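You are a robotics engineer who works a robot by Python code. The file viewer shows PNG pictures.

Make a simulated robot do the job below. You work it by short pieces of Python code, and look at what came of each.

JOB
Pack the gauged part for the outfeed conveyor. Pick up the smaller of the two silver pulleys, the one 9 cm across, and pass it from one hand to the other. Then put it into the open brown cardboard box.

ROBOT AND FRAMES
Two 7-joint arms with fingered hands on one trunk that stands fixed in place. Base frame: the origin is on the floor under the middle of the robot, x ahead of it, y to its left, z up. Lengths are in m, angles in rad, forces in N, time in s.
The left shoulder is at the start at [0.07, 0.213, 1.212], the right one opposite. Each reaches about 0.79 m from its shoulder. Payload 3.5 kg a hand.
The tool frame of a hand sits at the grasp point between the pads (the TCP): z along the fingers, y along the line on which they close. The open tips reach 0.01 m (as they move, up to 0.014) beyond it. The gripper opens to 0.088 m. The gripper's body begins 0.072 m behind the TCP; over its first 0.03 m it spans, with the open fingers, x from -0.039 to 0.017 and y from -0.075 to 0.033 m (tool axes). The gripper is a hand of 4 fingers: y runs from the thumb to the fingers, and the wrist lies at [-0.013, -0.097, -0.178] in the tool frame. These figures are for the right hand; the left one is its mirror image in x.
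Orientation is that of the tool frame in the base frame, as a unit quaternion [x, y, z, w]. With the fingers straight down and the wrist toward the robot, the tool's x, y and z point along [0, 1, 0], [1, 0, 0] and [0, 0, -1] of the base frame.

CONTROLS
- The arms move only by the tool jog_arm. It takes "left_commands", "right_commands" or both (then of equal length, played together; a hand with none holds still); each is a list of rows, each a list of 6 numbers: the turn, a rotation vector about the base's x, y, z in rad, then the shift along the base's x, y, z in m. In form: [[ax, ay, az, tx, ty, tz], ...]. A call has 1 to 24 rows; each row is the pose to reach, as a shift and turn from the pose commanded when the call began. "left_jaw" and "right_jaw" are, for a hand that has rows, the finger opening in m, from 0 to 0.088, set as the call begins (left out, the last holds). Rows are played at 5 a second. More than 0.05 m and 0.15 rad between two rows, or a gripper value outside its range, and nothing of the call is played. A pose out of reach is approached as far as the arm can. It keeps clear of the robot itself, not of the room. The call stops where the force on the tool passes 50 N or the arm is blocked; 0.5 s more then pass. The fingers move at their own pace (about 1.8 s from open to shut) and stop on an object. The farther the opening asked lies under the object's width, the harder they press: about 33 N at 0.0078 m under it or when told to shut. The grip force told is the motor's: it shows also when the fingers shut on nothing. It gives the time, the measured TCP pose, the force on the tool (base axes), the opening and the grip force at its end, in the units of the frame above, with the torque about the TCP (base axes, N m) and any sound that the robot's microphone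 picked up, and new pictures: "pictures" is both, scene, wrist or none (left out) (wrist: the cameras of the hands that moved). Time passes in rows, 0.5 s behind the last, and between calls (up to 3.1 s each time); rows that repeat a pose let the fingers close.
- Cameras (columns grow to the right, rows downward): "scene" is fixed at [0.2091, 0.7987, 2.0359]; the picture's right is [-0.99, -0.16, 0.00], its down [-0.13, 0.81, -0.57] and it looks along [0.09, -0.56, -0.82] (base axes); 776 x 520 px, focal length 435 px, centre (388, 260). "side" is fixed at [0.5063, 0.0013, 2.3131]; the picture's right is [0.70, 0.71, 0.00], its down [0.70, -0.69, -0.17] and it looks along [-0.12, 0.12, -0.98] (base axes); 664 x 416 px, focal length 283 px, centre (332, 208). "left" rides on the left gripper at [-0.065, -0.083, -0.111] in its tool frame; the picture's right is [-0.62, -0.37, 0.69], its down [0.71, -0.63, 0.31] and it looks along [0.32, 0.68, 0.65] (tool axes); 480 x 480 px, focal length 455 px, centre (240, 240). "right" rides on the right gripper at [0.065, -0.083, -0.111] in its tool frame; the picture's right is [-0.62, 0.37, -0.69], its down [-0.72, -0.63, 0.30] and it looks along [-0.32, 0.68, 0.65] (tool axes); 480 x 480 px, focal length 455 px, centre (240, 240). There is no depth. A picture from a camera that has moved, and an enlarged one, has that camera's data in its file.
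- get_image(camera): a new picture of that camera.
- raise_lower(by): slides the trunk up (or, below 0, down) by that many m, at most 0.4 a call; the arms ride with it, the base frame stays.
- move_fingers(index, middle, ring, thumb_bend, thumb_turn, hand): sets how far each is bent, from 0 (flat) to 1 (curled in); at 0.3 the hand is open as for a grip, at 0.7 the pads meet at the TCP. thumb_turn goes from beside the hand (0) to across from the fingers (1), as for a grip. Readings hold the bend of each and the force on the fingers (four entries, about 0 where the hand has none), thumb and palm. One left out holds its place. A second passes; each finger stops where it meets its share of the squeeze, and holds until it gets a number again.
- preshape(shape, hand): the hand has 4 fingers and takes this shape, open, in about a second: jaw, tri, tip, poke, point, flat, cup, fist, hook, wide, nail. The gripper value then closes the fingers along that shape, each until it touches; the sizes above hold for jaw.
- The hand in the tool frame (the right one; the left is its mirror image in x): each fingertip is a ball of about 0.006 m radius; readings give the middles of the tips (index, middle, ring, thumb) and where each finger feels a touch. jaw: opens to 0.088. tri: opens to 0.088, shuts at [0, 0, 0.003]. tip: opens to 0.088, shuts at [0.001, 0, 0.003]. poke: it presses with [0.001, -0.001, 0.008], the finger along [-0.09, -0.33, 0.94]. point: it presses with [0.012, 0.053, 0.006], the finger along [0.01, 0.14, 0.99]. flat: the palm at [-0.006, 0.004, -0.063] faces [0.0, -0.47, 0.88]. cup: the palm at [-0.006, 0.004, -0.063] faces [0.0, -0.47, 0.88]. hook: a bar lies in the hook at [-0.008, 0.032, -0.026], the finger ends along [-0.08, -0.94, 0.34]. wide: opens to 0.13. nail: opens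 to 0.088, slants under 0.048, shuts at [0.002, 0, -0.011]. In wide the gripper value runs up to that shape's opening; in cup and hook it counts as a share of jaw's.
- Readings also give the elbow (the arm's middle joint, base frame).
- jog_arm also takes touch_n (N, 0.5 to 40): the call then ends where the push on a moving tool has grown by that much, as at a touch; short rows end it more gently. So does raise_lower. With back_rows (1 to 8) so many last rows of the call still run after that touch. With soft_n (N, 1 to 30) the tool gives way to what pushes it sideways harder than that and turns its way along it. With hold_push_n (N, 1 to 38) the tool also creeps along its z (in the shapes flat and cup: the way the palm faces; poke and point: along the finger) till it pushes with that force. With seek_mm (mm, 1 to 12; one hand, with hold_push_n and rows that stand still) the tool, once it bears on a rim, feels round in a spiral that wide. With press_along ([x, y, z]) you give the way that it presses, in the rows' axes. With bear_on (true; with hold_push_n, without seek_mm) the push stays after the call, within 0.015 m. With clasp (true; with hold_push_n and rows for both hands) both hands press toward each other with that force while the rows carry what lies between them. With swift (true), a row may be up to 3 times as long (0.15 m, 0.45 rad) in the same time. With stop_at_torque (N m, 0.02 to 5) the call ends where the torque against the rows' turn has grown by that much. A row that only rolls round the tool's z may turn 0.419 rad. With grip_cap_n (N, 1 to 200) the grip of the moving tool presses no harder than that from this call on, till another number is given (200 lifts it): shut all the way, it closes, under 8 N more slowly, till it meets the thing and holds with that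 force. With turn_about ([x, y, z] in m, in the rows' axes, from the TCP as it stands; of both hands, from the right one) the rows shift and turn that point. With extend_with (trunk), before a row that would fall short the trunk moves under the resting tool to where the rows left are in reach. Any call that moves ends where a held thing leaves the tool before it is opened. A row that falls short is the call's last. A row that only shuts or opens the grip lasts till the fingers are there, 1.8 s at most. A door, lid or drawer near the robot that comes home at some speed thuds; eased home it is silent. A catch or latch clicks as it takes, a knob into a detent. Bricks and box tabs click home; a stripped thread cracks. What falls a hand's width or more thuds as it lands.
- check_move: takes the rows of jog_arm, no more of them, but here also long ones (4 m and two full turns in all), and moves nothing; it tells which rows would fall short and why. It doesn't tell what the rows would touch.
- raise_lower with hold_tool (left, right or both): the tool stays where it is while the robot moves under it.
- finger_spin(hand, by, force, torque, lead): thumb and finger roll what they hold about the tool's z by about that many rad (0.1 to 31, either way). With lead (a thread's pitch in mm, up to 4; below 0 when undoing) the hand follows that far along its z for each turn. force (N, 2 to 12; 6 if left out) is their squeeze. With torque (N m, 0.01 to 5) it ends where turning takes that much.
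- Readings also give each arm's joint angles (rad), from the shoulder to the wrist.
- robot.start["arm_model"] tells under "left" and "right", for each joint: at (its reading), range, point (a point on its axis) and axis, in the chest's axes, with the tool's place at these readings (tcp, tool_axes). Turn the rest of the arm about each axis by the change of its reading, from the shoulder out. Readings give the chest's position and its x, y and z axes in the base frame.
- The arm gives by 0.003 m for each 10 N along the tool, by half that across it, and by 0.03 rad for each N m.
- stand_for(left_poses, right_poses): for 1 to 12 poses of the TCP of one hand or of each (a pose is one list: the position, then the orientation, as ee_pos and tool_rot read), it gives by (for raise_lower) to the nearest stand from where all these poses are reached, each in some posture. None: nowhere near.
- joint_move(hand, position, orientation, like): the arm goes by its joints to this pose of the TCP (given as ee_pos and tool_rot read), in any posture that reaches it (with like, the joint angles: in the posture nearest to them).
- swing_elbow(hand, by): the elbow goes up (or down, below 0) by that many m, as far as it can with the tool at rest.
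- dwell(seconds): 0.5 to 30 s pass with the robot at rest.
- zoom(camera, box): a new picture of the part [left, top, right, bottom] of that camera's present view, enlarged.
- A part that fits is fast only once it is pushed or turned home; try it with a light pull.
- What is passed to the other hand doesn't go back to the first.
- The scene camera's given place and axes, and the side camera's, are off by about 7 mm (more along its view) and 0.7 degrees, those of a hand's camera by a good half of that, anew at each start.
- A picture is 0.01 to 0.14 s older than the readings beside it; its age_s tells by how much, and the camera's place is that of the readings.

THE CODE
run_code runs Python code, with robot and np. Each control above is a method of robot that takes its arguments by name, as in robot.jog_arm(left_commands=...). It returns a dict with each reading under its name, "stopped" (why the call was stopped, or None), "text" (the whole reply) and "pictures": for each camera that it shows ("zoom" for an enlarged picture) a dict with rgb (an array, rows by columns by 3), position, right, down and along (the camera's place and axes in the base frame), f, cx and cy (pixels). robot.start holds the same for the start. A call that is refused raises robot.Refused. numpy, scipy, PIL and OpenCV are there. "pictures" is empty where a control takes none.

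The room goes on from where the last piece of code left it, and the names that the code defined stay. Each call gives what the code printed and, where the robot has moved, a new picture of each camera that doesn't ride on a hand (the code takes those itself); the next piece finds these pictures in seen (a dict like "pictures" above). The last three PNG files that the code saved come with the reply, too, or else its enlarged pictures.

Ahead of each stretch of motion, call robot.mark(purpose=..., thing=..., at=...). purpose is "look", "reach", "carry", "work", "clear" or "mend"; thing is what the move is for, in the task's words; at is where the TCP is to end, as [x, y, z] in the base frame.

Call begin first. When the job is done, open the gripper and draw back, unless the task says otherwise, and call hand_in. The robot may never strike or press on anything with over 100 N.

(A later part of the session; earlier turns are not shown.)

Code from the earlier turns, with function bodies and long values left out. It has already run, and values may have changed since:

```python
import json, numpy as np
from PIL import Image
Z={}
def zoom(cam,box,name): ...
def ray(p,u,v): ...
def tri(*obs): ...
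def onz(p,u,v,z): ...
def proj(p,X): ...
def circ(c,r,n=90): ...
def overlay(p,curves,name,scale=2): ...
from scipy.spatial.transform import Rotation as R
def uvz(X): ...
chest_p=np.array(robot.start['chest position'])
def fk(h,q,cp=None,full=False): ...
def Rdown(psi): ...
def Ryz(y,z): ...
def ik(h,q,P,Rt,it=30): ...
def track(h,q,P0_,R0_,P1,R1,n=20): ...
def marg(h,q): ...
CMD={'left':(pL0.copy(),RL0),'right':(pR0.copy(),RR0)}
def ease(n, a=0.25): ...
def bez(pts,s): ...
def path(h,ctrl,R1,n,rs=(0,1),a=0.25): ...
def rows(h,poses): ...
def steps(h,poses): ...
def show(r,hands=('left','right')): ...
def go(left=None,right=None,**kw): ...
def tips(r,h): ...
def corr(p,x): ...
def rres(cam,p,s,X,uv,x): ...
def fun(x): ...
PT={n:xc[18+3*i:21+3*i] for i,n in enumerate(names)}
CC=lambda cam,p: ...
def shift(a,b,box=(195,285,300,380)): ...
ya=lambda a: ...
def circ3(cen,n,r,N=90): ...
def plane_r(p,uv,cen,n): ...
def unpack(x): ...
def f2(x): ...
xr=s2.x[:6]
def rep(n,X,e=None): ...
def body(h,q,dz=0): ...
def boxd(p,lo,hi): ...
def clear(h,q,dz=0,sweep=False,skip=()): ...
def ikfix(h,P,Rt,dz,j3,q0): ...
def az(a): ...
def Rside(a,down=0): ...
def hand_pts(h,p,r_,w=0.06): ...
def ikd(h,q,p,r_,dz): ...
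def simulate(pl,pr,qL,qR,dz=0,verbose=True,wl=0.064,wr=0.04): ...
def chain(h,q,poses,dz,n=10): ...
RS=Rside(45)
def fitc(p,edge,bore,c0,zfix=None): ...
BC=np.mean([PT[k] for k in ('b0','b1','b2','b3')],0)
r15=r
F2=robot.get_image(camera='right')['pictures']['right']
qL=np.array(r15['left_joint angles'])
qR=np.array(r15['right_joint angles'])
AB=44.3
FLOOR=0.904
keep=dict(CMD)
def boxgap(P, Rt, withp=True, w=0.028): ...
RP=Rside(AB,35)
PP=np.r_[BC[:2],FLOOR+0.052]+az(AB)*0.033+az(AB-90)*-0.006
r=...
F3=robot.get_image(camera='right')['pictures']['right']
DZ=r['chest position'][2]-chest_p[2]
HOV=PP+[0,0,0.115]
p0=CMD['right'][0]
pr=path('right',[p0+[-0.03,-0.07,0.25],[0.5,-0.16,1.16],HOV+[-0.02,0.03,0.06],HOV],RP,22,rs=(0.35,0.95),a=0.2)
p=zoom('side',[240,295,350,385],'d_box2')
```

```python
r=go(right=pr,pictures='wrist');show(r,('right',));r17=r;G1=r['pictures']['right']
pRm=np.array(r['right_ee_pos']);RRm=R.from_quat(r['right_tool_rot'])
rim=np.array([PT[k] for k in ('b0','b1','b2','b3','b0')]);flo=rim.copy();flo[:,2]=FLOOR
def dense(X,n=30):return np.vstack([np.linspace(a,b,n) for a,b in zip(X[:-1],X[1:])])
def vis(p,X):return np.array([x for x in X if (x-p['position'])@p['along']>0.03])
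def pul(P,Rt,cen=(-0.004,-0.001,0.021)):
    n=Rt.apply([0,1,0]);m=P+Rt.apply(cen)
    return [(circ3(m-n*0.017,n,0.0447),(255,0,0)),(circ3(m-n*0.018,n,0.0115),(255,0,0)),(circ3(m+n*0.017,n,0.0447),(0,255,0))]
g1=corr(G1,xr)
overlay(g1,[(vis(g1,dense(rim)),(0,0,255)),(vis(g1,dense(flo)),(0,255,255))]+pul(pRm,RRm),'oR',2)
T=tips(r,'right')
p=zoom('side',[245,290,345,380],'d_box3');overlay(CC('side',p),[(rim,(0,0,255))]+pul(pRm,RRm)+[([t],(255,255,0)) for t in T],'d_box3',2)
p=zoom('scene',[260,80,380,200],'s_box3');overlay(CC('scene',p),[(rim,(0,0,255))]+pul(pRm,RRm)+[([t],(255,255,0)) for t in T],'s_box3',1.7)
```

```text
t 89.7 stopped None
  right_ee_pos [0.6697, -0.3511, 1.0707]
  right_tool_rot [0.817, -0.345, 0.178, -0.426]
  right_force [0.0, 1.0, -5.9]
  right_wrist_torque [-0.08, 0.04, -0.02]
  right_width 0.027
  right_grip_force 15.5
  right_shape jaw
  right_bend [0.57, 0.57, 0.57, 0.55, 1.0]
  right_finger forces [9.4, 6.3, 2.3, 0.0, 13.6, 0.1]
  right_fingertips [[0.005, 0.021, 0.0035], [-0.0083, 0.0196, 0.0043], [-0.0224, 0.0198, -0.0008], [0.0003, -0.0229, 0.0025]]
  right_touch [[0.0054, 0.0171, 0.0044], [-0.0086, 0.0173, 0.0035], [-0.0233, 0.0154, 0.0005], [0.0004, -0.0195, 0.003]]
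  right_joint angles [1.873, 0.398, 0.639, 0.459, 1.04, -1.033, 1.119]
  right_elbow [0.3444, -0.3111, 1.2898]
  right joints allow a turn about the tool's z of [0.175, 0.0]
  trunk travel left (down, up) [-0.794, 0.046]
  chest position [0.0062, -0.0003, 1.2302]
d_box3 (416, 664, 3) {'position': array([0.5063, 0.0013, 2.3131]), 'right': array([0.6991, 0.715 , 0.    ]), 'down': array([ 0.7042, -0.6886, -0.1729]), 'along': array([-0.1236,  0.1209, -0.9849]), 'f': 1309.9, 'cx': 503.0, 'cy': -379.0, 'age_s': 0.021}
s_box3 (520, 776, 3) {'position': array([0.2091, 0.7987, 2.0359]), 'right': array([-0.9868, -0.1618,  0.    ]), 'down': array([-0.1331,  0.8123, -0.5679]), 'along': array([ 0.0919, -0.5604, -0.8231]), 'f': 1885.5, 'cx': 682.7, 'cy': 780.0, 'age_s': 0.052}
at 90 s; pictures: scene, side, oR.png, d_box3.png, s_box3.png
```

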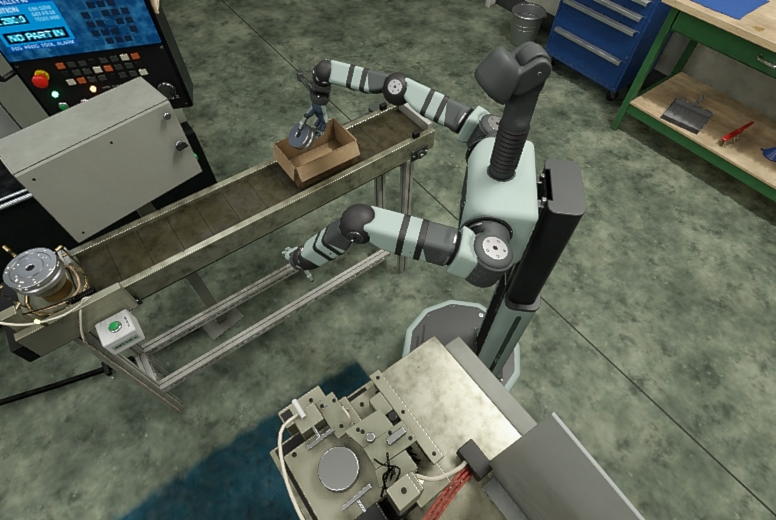

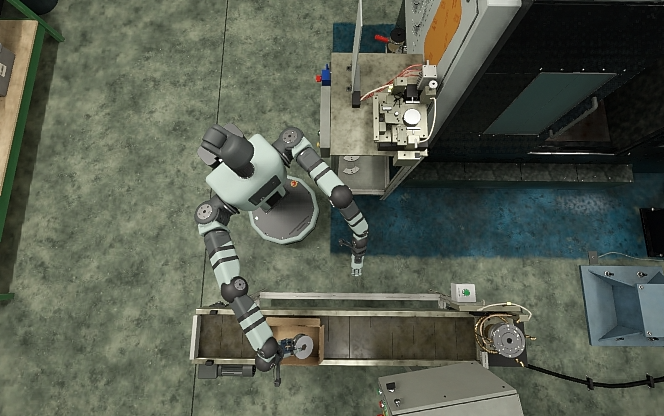

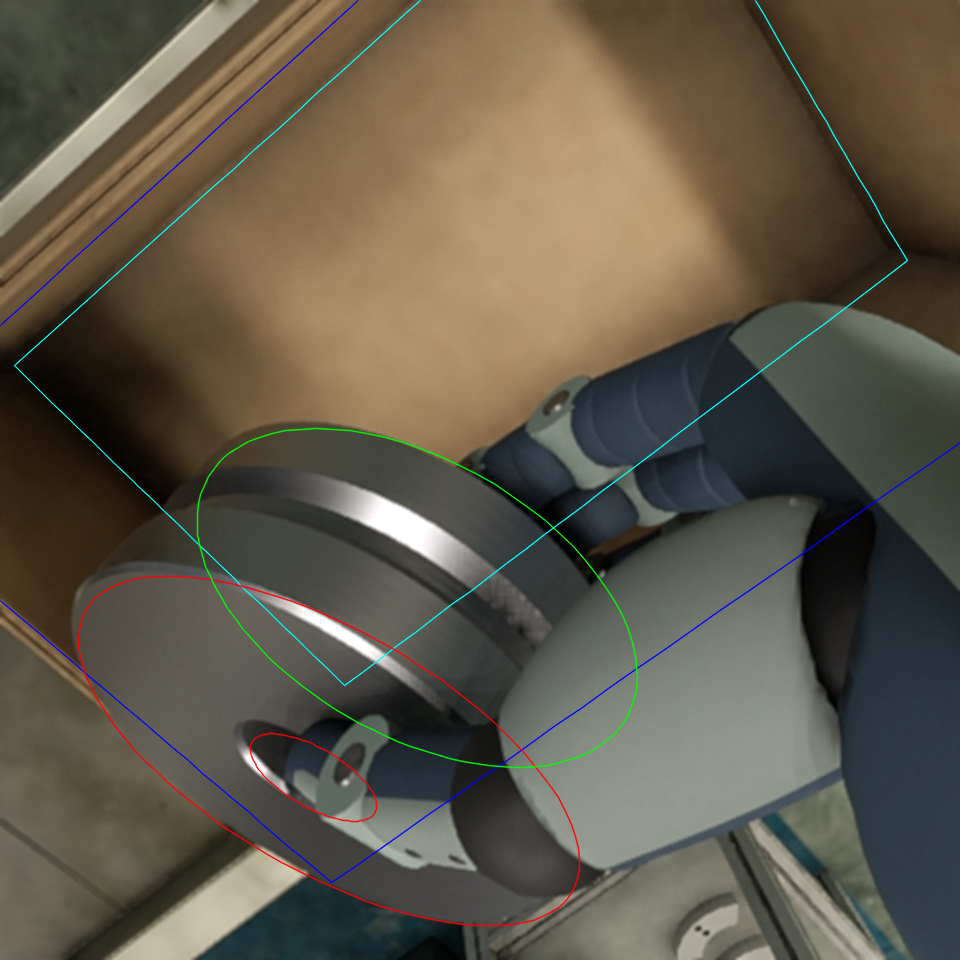

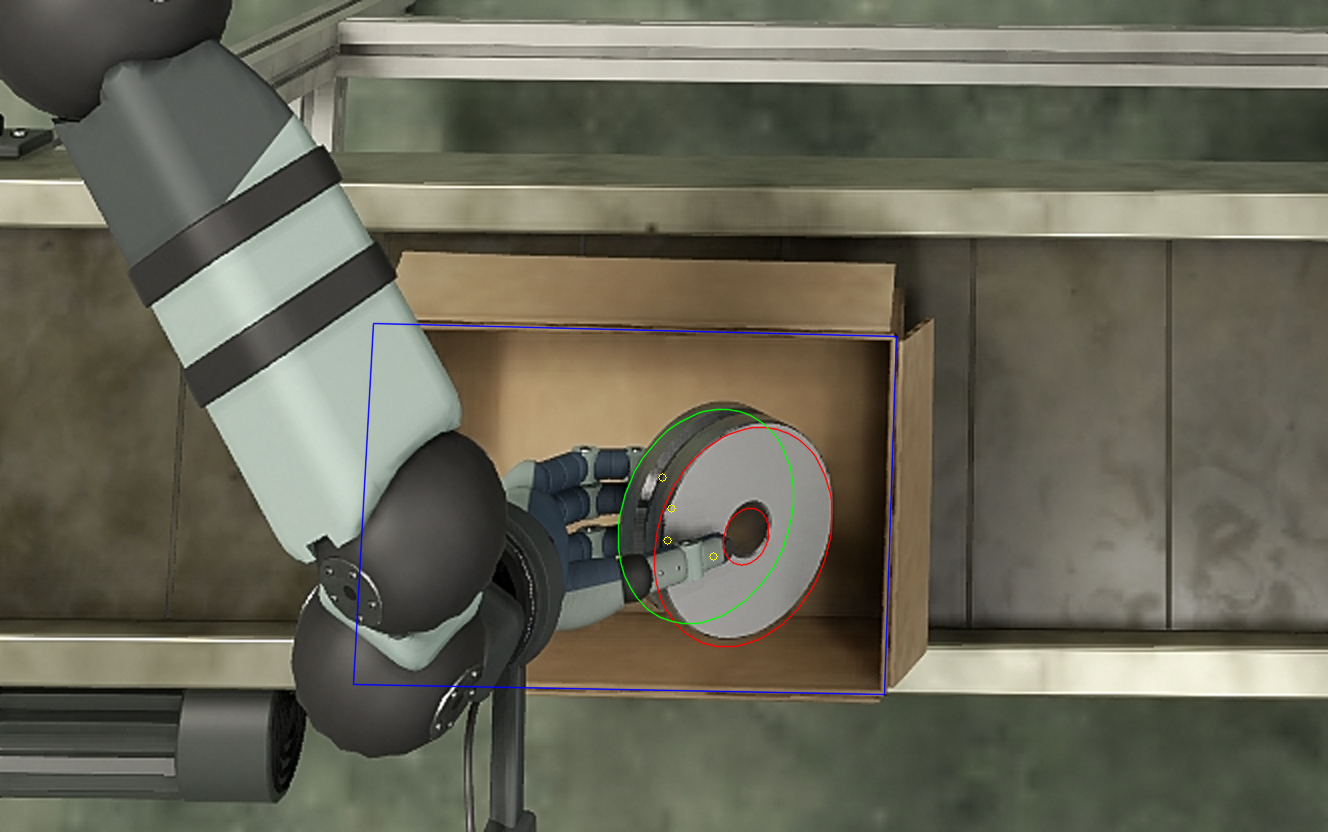

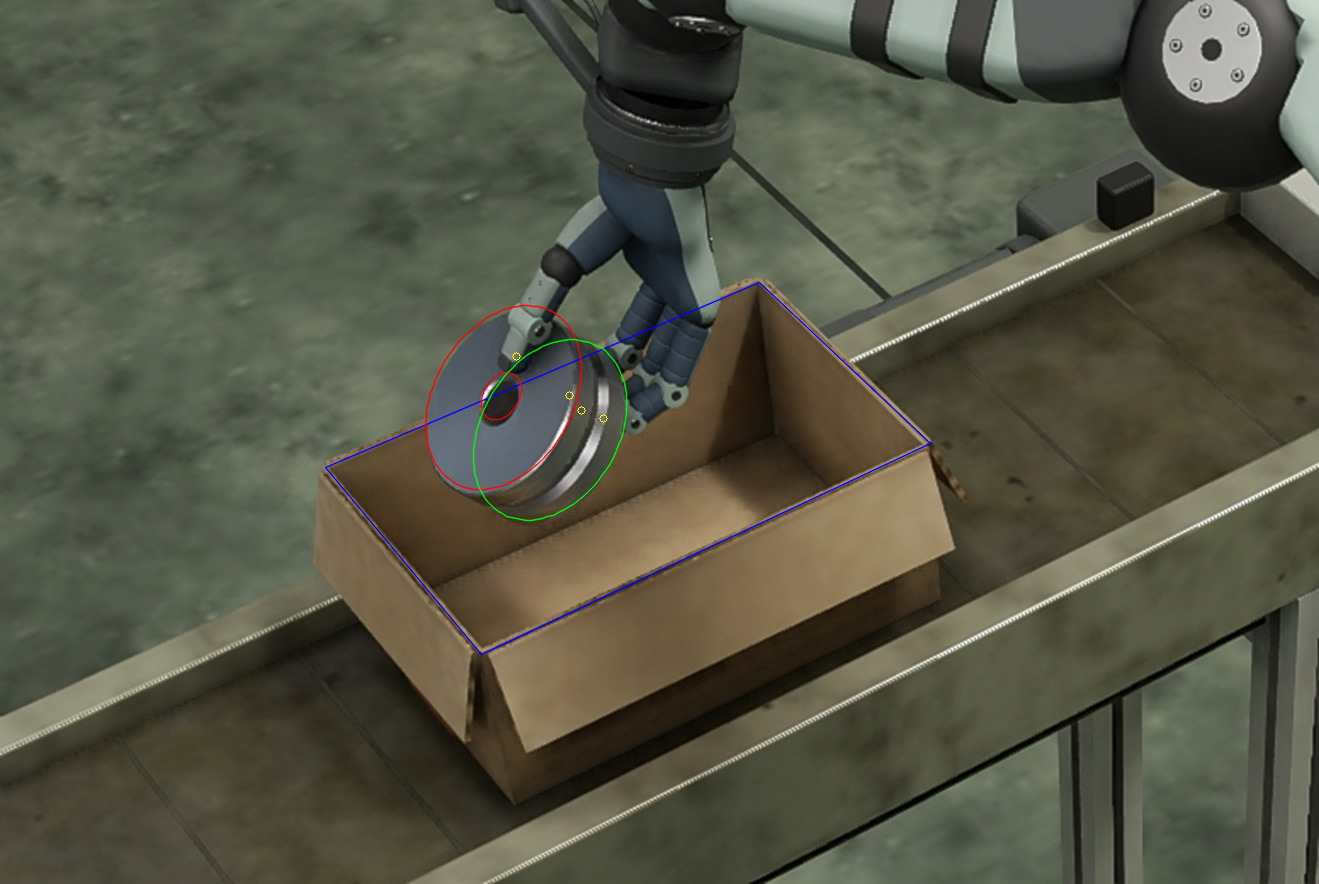

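```python
PP2=PP+az(AB-90)*0.003
pr=path('right',[PP2+[0,0,0.018]],RP,8,a=0.35)
ck=robot.check_move(right_commands=rows('right',pr+[(PP2-[0,0,0.012],RP),(PP2-az(AB)*0.042,RP)]))['text'];print(ck)
assert 'every row is in reach' in ck
robot.mark(purpose='carry',thing='the smaller silver pulley, into the cardboard box',at=[float(x) for x in PP2])
r=go(right=pr);show(r,('right',))
if not r['stopped'] and r['right_force'][2]<-3.8:
    pr=[(PP2+[0,0,dz],RP) for dz in np.arange(0.015,-0.0121,-0.003)]
    r=go(right=pr,touch_n=2.5,pictures='wrist');show(r,('right',));r18=r
    G2=r['pictures']['right'];Image.fromarray(G2['rgb']).resize((960,960),Image.BICUBIC).save('oR.png')
    print('height over nominal',np.array(r['right_ee_pos'])-PP2)
p=zoom('side',[255,305,335,375],'d_box3');p=zoom('scene',[260,90,380,200],'s_box3')
```

```text
every row is in reach
right fingertips at the last pose, as now bent (base frame): [[0.64, -0.392, 0.935], [0.63, -0.382, 0.935], [0.618, -0.374, 0.937], [0.653, -0.372, 0.971]]
t 92.4 stopped None
  right_ee_pos [0.6731, -0.3527, 0.9719]
  right_tool_rot [0.817, -0.345, 0.178, -0.426]
  right_force [0.0, -0.1, -5.8]
  right_wrist_torque [-0.08, 0.05, -0.02]
  right_width 0.027
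  right_grip_force 14.6
  right_shape jaw
  right_bend [0.57, 0.57, 0.57, 0.55, 1.0]
  right_finger forces [9.4, 6.3, 2.3, 0.0, 13.7, 0.1]
  right_fingertips [[0.005, 0.021, 0.0035], [-0.0083, 0.0196, 0.0043], [-0.0224, 0.0198, -0.0008], [0.0003, -0.0229, 0.0025]]
  right_touch [[0.005, 0.017, 0.0044], [-0.0089, 0.0172, 0.0037], [-0.0231, 0.0165, 0.0004], [-0.0001, -0.0195, 0.0019]]
  right_joint angles [1.665, 0.433, 0.789, 0.436, 0.916, -0.874, 1.138]
  right_elbow [0.3455, -0.3194, 1.2358]
  right joints allow a turn about the tool's z of [0.175, 0.0]
  trunk travel left (down, up) [-0.794, 0.046]
  chest position [0.0064, -0.0003, 1.2302]
t 94.3 stopped stopped in row 7 (right hand): the force on the tool changed by as much as was asked; the commanded pose now lies on the row's line, as far along as the tool got
  right_ee_pos [0.6719, -0.3524, 0.9583]
  right_tool_rot [0.817, -0.345, 0.178, -0.427]
  right_force [-0.1, 0.1, -3.9]
  right_wrist_torque [-0.05, 0.02, -0.01]
  right_width 0.0271
  right_grip_force 14.7
  right_shape jaw
  right_bend [0.57, 0.57, 0.57, 0.55, 1.0]
  right_finger forces [9.2, 6.2, 2.0, 0.1, 14.1, 0.0]
  right_fingertips [[0.0041, 0.0202, 0.0034], [-0.0083, 0.0196, 0.0043], [-0.0224, 0.0198, -0.0008], [0.0003, -0.0229, 0.0025]]
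  right_touch [[0.0054, 0.0167, 0.0038], [-0.0088, 0.0168, 0.0043], [-0.0225, 0.0157, 0.0007], [-0.0005, -0.0189, 0.0022]]
  right_joint angles [1.613, 0.417, 0.812, 0.38, 0.909, -0.876, 1.117]
  right_elbow [0.3479, -0.3132, 1.2241]
  right joints allow a turn about the tool's z of [0.0, 0.0]
  trunk travel left (down, up) [-0.794, 0.046]
  chest position [0.0054, -0.0012, 1.2328]
  stopped in row 7 (right hand) the force on the tool changed by as much as was asked; the commanded pose now lies on the row's line, as far along as the tool got
height over nominal [0.0006 0.0016 0.0023]
d_box3 (416, 664, 3) {'position': array([0.5063, 0.0013, 2.3131]), 'right': array([0.6991, 0.715 , 0.    ]), 'down': array([ 0.7042, -0.6886, -0.1729]), 'along': array([-0.1236,  0.1209, -0.9849]), 'f': 1684.1, 'cx': 551.9, 'cy': -576.5, 'age_s': 0.03}
s_box3 (520, 776, 3) {'position': array([0.2091, 0.7987, 2.0359]), 'right': array([-0.9868, -0.1618,  0.    ]), 'down': array([-0.1331,  0.8123, -0.5679]), 'along': array([ 0.0919, -0.5604, -0.8231]), 'f': 2056.9, 'cx': 709.5, 'cy': 803.6, 'age_s': 0.028}
at 94 s; pictures: scene, side, oR.png, d_box3.png, s_box3.png
```

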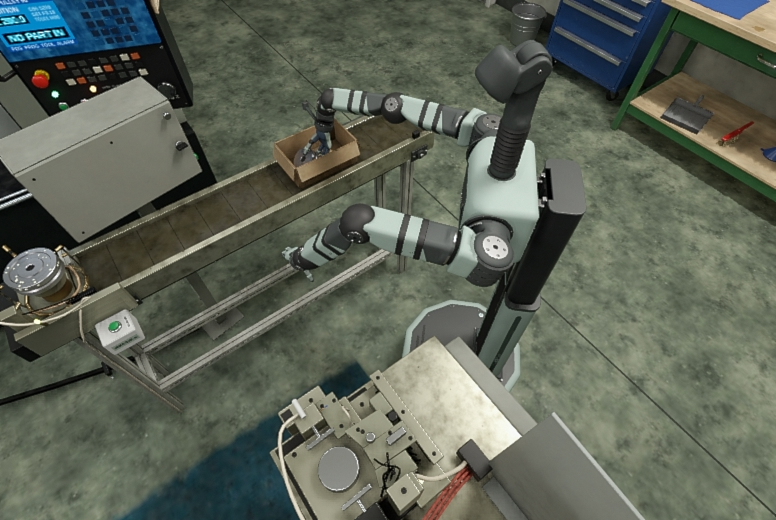

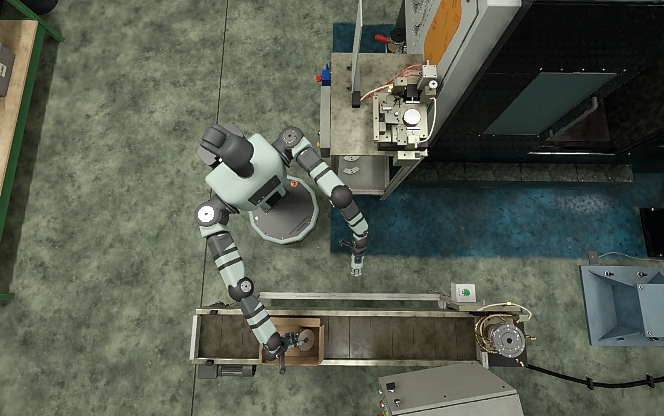

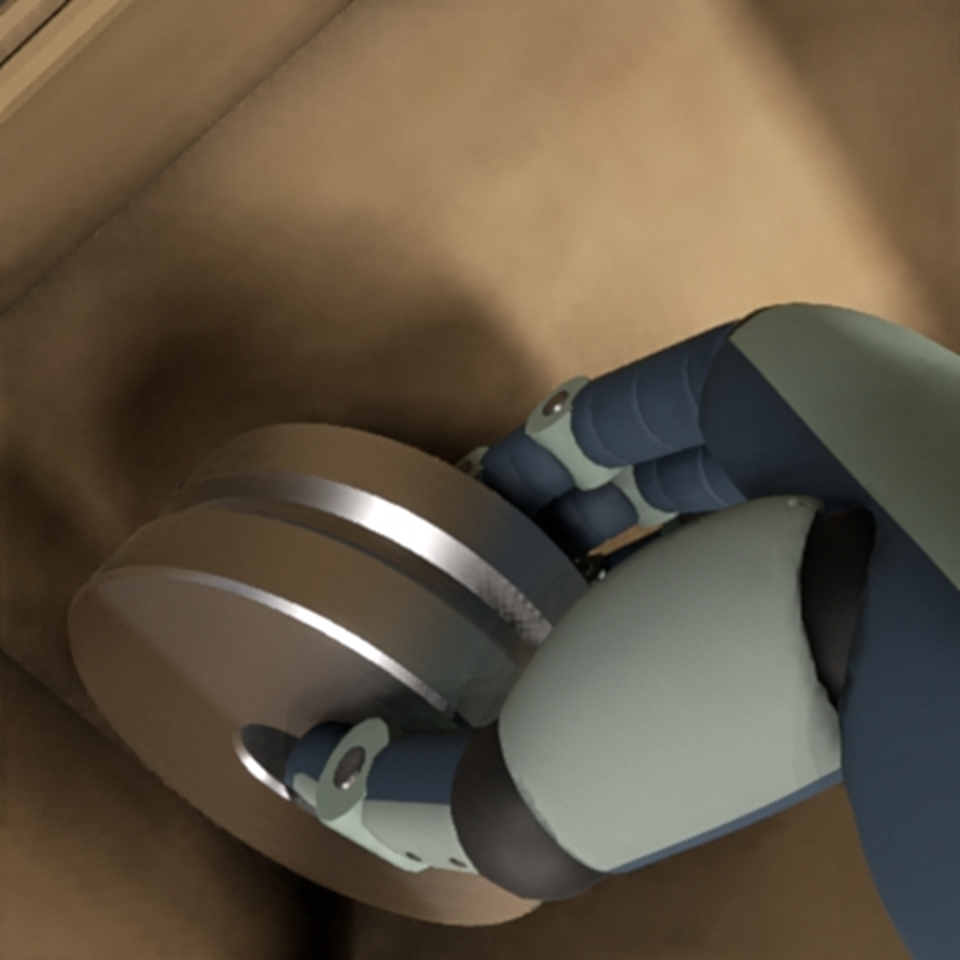

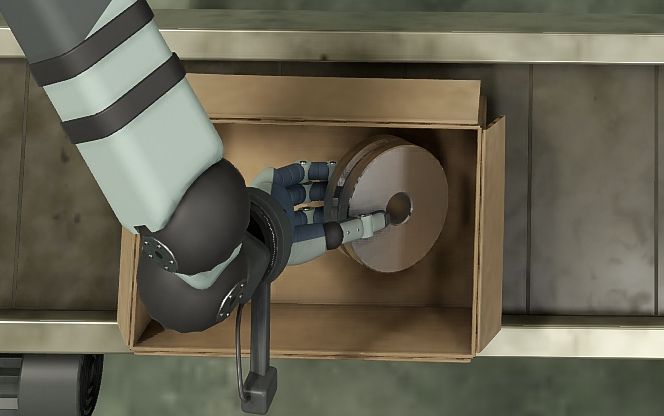

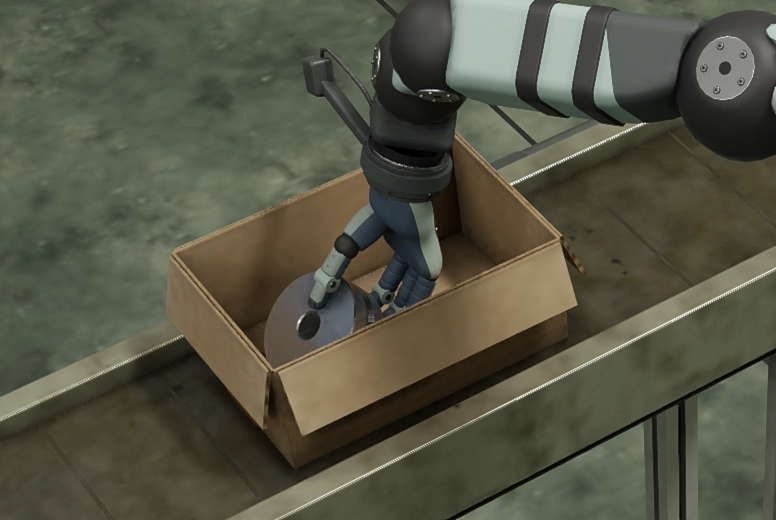

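```python
sb=CC('scene',Z['s_box3'])
for uv in [(441,272),(438,228),(435,203),(452,178)]:
    for tt in (-0.035,-0.015):
        o,d=ray(sb,*uv);nrm=az(AB-90);X=o+d*((BC+nrm*tt-o)@nrm)/(d@nrm);print(uv,tt,'s',round(float((X-BC)@az(AB)),3),'z',round(X[2],3))
p0=CMD['right'][0]
OUT=p0-az(AB)*0.046+[0,0,0.001]
pr=[CMD['right']]+path('right',[OUT],RP,9,a=0.25)
print(boxgap(OUT,RP,False,0.034));print(robot.check_move(right_commands=rows('right',pr))['text'])
```

```text
(441, 272) -0.035 s -0.041 z 0.981
(441, 272) -0.015 s -0.051 z 0.962
(438, 228) -0.035 s -0.043 z 1.022
(438, 228) -0.015 s -0.053 z 1.004
(435, 203) -0.035 s -0.043 z 1.045
(435, 203) -0.015 s -0.053 z 1.027
(452, 178) -0.035 s -0.06 z 1.06
(452, 178) -0.015 s -0.07 z 1.042
[0.103 0.018 0.057 0.03 ]
every row is in reach
right fingertips at the last pose, as now bent (base frame): [[0.636, -0.395, 0.941], [0.627, -0.385, 0.94], [0.615, -0.377, 0.943], [0.651, -0.374, 0.976]]
at 94 s; pictures: scene, side
```

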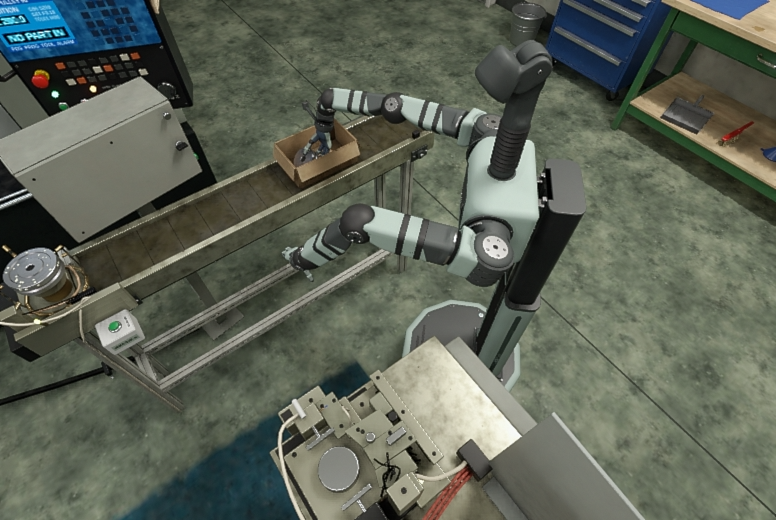

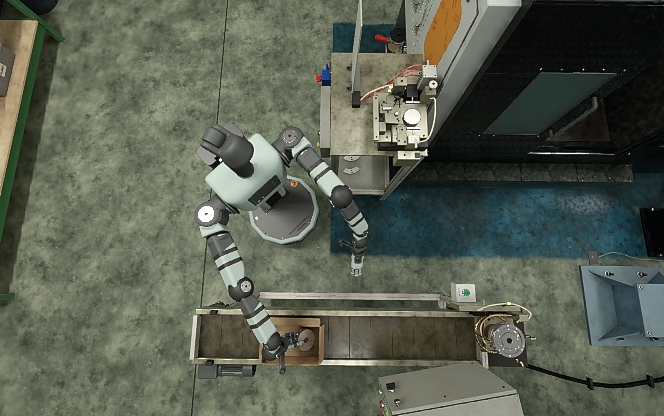

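```python
robot.mark(purpose='clear',thing='the smaller silver pulley in the cardboard box',at=[float(x) for x in OUT])
r=go(right=pr,right_jaw=0.056,pictures='wrist');show(r,('right',));r19=r
G3=r['pictures']['right'];Image.fromarray(G3['rgb']).resize((960,960),Image.BICUBIC).save('oR.png')
p=zoom('side',[255,305,335,375],'d_box3');p=zoom('scene',[260,90,380,200],'s_box3')
```

```text
t 98.3 stopped None
  right_ee_pos [0.6398, -0.3852, 0.9594]
  right_tool_rot [0.818, -0.343, 0.179, -0.425]
  right_force [0.2, -0.2, 0.2]
  right_wrist_torque [0.0, -0.02, 0.03]
  right_width 0.0562
  right_grip_force 0.0
  right_shape jaw
  right_bend [0.45, 0.45, 0.45, 0.44, 0.99]
  right_finger forces [0.1, 0.0, 0.0, 0.0, 0.0, 0.1]
  right_fingertips [[0.0045, 0.0339, 0.0028], [-0.0088, 0.0344, 0.0026], [-0.0225, 0.0342, -0.0001], [-0.0005, -0.0349, 0.0031]]
  right_joint angles [1.658, 0.628, 1.052, 0.614, 1.065, -0.616, 0.955]
  right_elbow [0.3252, -0.3662, 1.2409]
  right joints allow a turn about the tool's z of [0.0, -2.618]
  trunk travel left (down, up) [-0.794, 0.046]
  chest position [0.0045, -0.0016, 1.2326]
d_box3 (416, 664, 3) {'position': array([0.5063, 0.0013, 2.3131]), 'right': array([0.6991, 0.715 , 0.    ]), 'down': array([ 0.7042, -0.6886, -0.1729]), 'along': array([-0.1236,  0.1209, -0.9849]), 'f': 1684.1, 'cx': 551.9, 'cy': -576.5, 'age_s': 0.025}
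s_box3 (520, 776, 3) {'position': array([0.2091, 0.7987, 2.0359]), 'right': array([-0.9868, -0.1618,  0.    ]), 'down': array([-0.1331,  0.8123, -0.5679]), 'along': array([ 0.0919, -0.5604, -0.8231]), 'f': 2056.9, 'cx': 709.5, 'cy': 803.6, 'age_s': 0.023}
at 98 s; pictures: scene, side, oR.png, d_box3.png, s_box3.png
```

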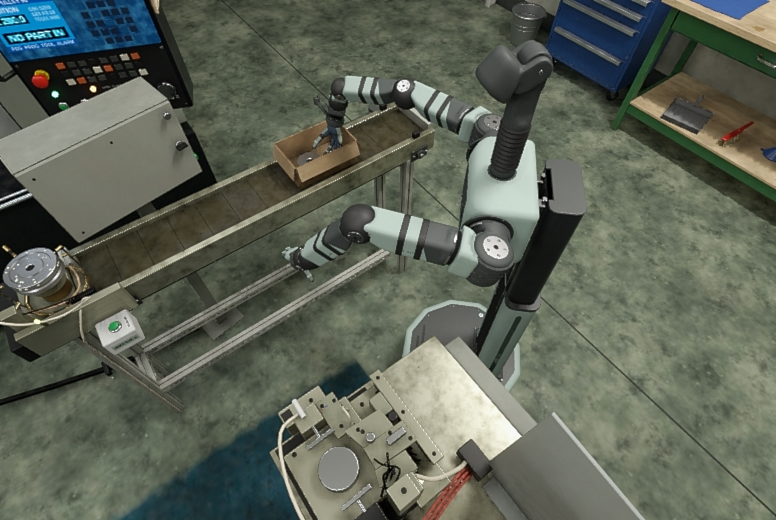

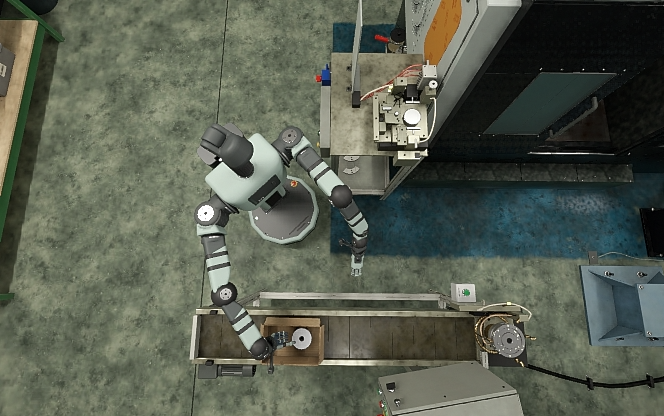

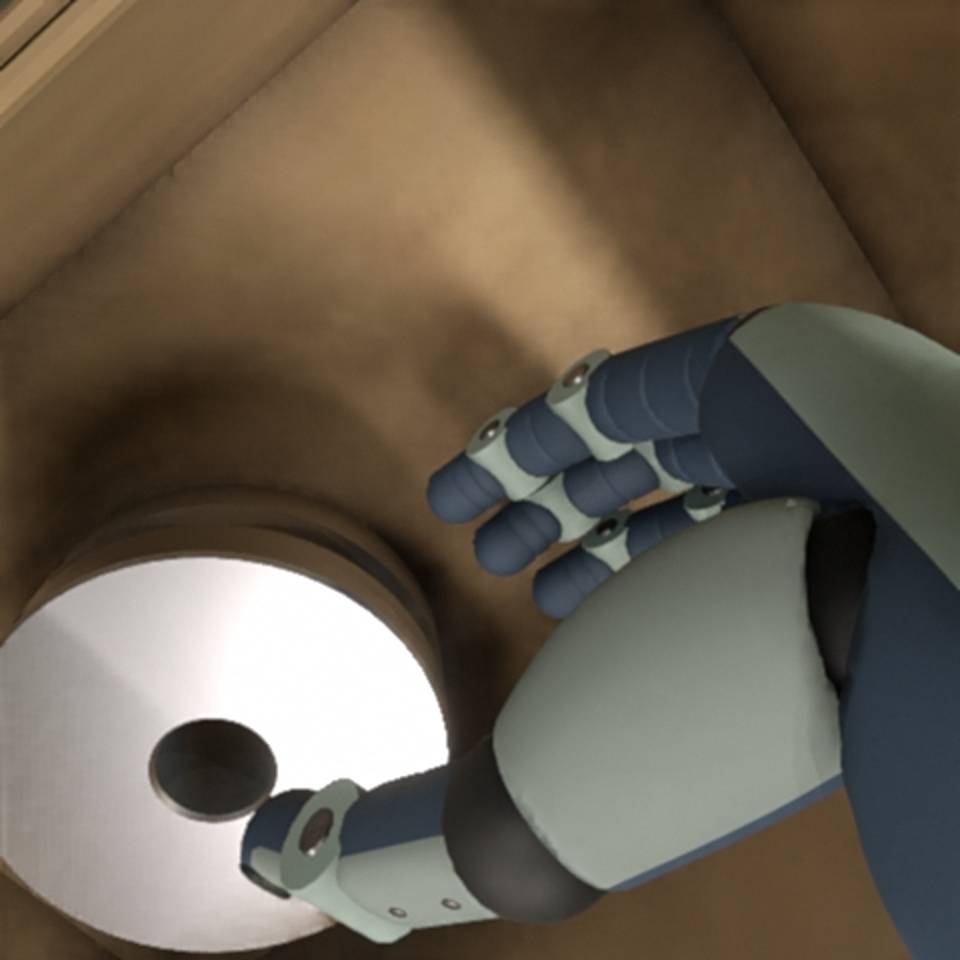

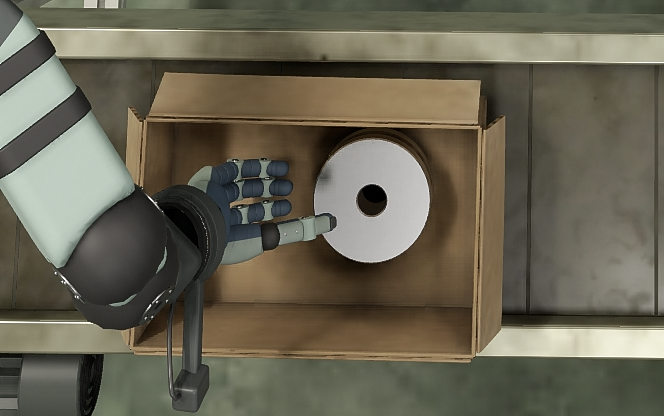

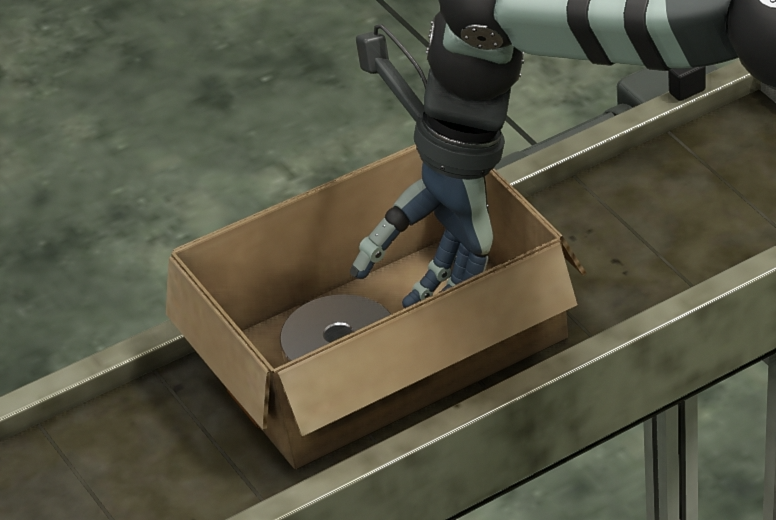

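```python
p0=CMD['right'][0]
END=np.array([0.54,-0.25,1.13])
pr=path('right',[p0+[0.004,0.004,0.13],p0+[-0.01,0.02,0.18],END],RP,13,a=0.25)
print(steps('right',pr),[(float(((p_-BC)@az(AB-90)).round(3)),float(p_[2].round(3))) for p_,_ in pr])
print([boxgap(p_,RP,False,0.045).min() for p_,_ in pr])
simulate(None,pr,np.array(r19['left_joint angles']),np.array(r19['right_joint angles']),DZ,verbose=4)
ck=robot.check_move(right_commands=rows('right',pr))['text'];print(ck)
assert 'every row is in reach' in ck and min(boxgap(p_,RP,False,0.045).min() for p_,_ in pr)>0.012
robot.mark(purpose='clear',thing='the cardboard box',at=[float(x) for x in END])
r=go(right=pr,right_jaw=0.088);show(r)
p=zoom('side',[240,295,350,385],'d_box4');overlay(CC('side',p),[(rim,(255,0,0))],'d_box4',1.5)
p=zoom('scene',[260,100,380,200],'s_box4')
a=zoom('scene',[240,330,530,520],'s_st4');Image.fromarray(np.hstack([Z['s_st']['rgb'],a['rgb']])).save('s_st4.png')
```

```text
(np.float64(0.027659323589655335), 6.3596013107845e-17) [(-0.004, 0.967), (-0.004, 0.983), (-0.005, 1.008), (-0.008, 1.035), (-0.014, 1.062), (-0.025, 1.087), (-0.044, 1.108), (-0.068, 1.121), (-0.094, 1.128), (-0.122, 1.131), (-0.146, 1.131), (-0.162, 1.13), (-0.169, 1.13)]
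[np.float64(0.021), np.float64(0.026), np.float64(0.03), np.float64(0.027), np.float64(0.033), np.float64(0.046), np.float64(0.061), np.float64(0.074), np.float64(0.081), np.float64(0.084), np.float64(0.084), np.float64(0.084), np.float64(0.083)]
0 L [ 1.82 -0.09  0.    1.25 -0.42 -0.03 -0.57] 0 [0.36 0.19 1.27] ('strip', (0.133, 'sh')) | R [ 1.66  0.59  1.    0.55  1.06 -0.69  0.95] 0.0 [ 0.33 -0.36  1.24] ('conv', (0.037, 'hand')) gap 0.29
4 L [ 1.82 -0.09  0.    1.25 -0.42 -0.03 -0.57] 0 [0.36 0.19 1.27] ('strip', (0.133, 'sh')) | R [ 1.9   0.58  0.92  0.63  1.23 -0.74  0.94] 0.0 [ 0.32 -0.36  1.3 ] ('conv', (0.132, 'hand')) gap 0.29
8 L [ 1.82 -0.09  0.    1.25 -0.42 -0.03 -0.57] 0 [0.36 0.19 1.27] ('strip', (0.133, 'sh')) | R [ 2.11  0.79  1.16  1.22  1.38 -0.47  1.26] 0.0 [ 0.27 -0.4   1.34] ('conv', (0.198, 'hand')) gap 0.29
12 L [ 1.82 -0.09  0.    1.25 -0.42 -0.03 -0.57] 0 [0.36 0.19 1.27] ('strip', (0.133, 'sh')) | R [ 2.13  0.88  1.29  1.63  1.38 -0.37  1.58] 0.0 [ 0.25 -0.42  1.33] ('conv', (0.203, 'hand')) gap 0.29
every row is in reach
right fingertips at the last pose, as now bent (base frame): [[0.532, -0.266, 1.1], [0.522, -0.256, 1.1], [0.51, -0.248, 1.102], [0.557, -0.235, 1.157]]
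t 101.9 stopped None
  left_ee_pos [0.6013, 0.0681, 0.8672]
  left_tool_rot [0.924, 0.383, 0.001, 0.0]
  left_force [-0.1, -0.9, -0.2]
  left_wrist_torque [0.05, -0.04, 0.02]
  left_width 0.1115
  left_grip_force 0.1
  left_shape wide
  left_bend [0.21, 0.22, 0.2, 0.0, 1.0]
  left_finger forces [0.0, 0.0, 0.0, 0.1, 0.0, 0.0]
  left_fingertips [[-0.0053, 0.062, -0.0049], [0.0089, 0.0622, -0.0043], [0.0224, 0.0613, -0.0063], [0.0007, -0.062, -0.0064]]
  left_joint angles [1.819, -0.087, 0.002, 1.25, -0.415, -0.035, -0.565]
  left_elbow [0.361, 0.1874, 1.2729]
  right_ee_pos [0.5401, -0.2498, 1.129]
  right_tool_rot [0.818, -0.344, 0.18, -0.425]
  right_force [-0.5, -0.2, -0.4]
  right_wrist_torque [0.04, 0.04, 0.03]
  right_width 0.0823
  right_grip_force 0.0
  right_shape jaw
  right_bend [0.31, 0.3, 0.3, 0.34, 0.97]
  right_finger forces [0.0, 0.0, 0.1, 0.0, 0.0, 0.0]
  right_fingertips [[0.0054, 0.048, 0.0032], [-0.0087, 0.0504, 0.0038], [-0.023, 0.0503, 0.0002], [0.0002, -0.0507, 0.0007]]
  right_joint angles [2.283, 0.86, 1.061, 1.682, 1.239, -0.44, 1.649]
  right_elbow [0.2386, -0.4191, 1.3575]
  right joints allow a turn about the tool's z of [1.92, -5.76]
  trunk travel left (down, up) [-0.794, 0.046]
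  chest position [0.0046, -0.0016, 1.2307]
d_box4 (416, 664, 3) {'position': array([0.5063, 0.0013, 2.3131]), 'right': array([0.6991, 0.715 , 0.    ]), 'down': array([ 0.7042, -0.6886, -0.1729]), 'along': array([-0.1236,  0.1209, -0.9849]), 'f': 1309.9, 'cx': 503.0, 'cy': -402.1, 'age_s': 0.029}
s_box4 (520, 776, 3) {'position': array([0.2091, 0.7987, 2.0359]), 'right': array([-0.9868, -0.1618,  0.    ]), 'down': array([-0.1331,  0.8123, -0.5679]), 'along': array([ 0.0919, -0.5604, -0.8231]), 'f': 2262.6, 'cx': 741.6, 'cy': 832.0, 'age_s': 0.026}
s_st4 (520, 776, 3) {'position': array([0.2091, 0.7987, 2.0359]), 'right': array([-0.9868, -0.1618,  0.    ]), 'down': array([-0.1331,  0.8123, -0.5679]), 'along': array([ 0.0919, -0.5604, -0.8231]), 'f': 1164.3, 'cx': 396.0, 'cy': -175.7, 'age_s': 0.026}
at 102 s; pictures: scene, side, d_box4.png, s_box4.png, s_st4.png
```

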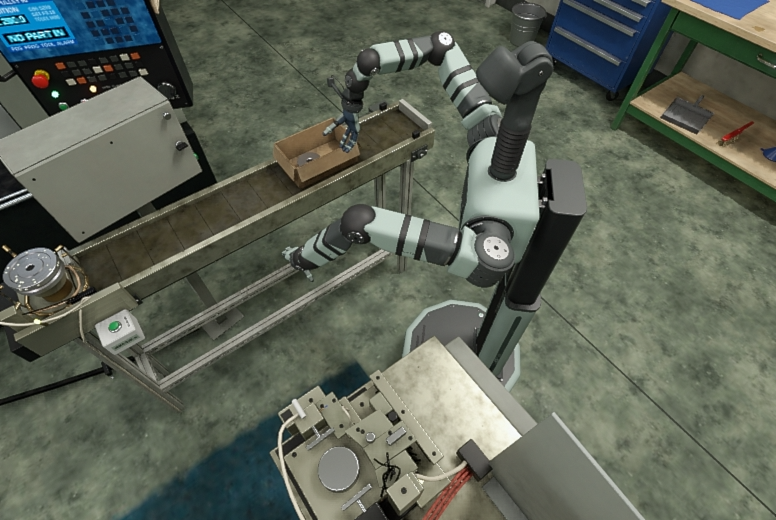

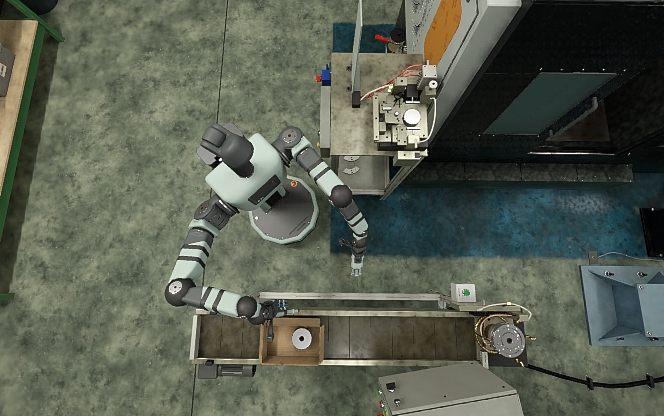

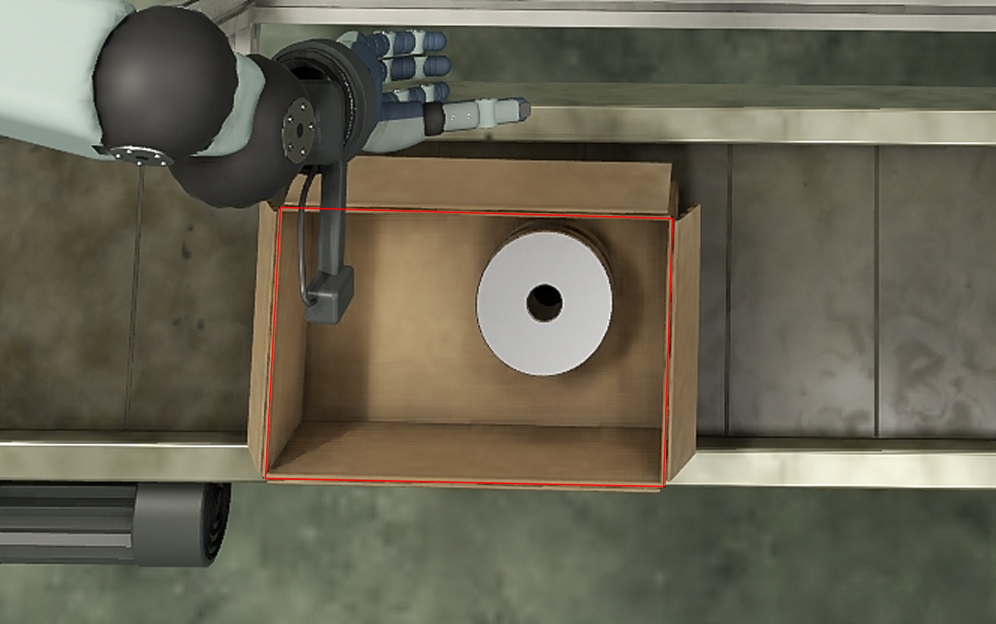

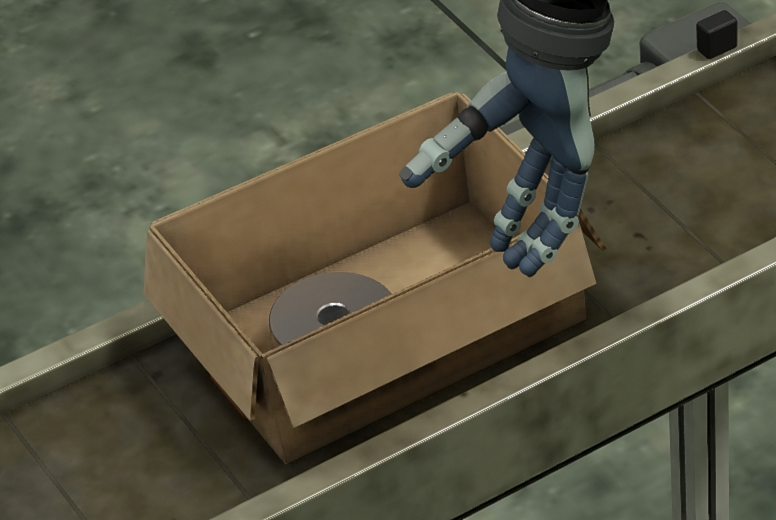

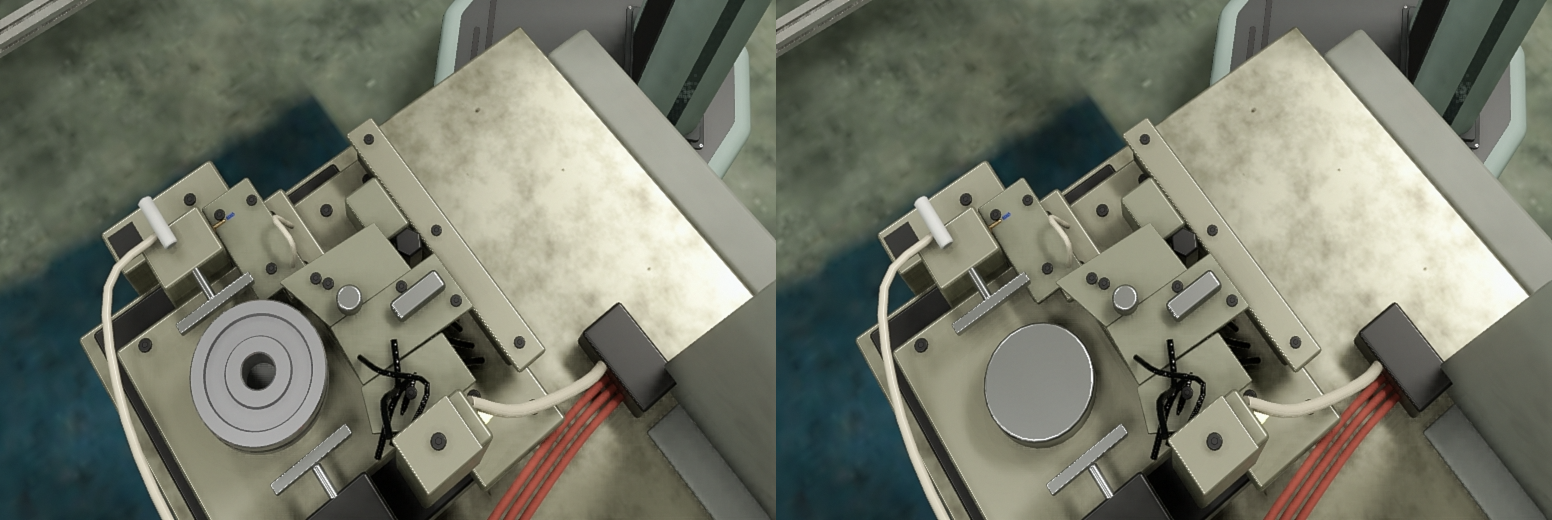

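Request:
hand_in()

```text
Handed in.
```

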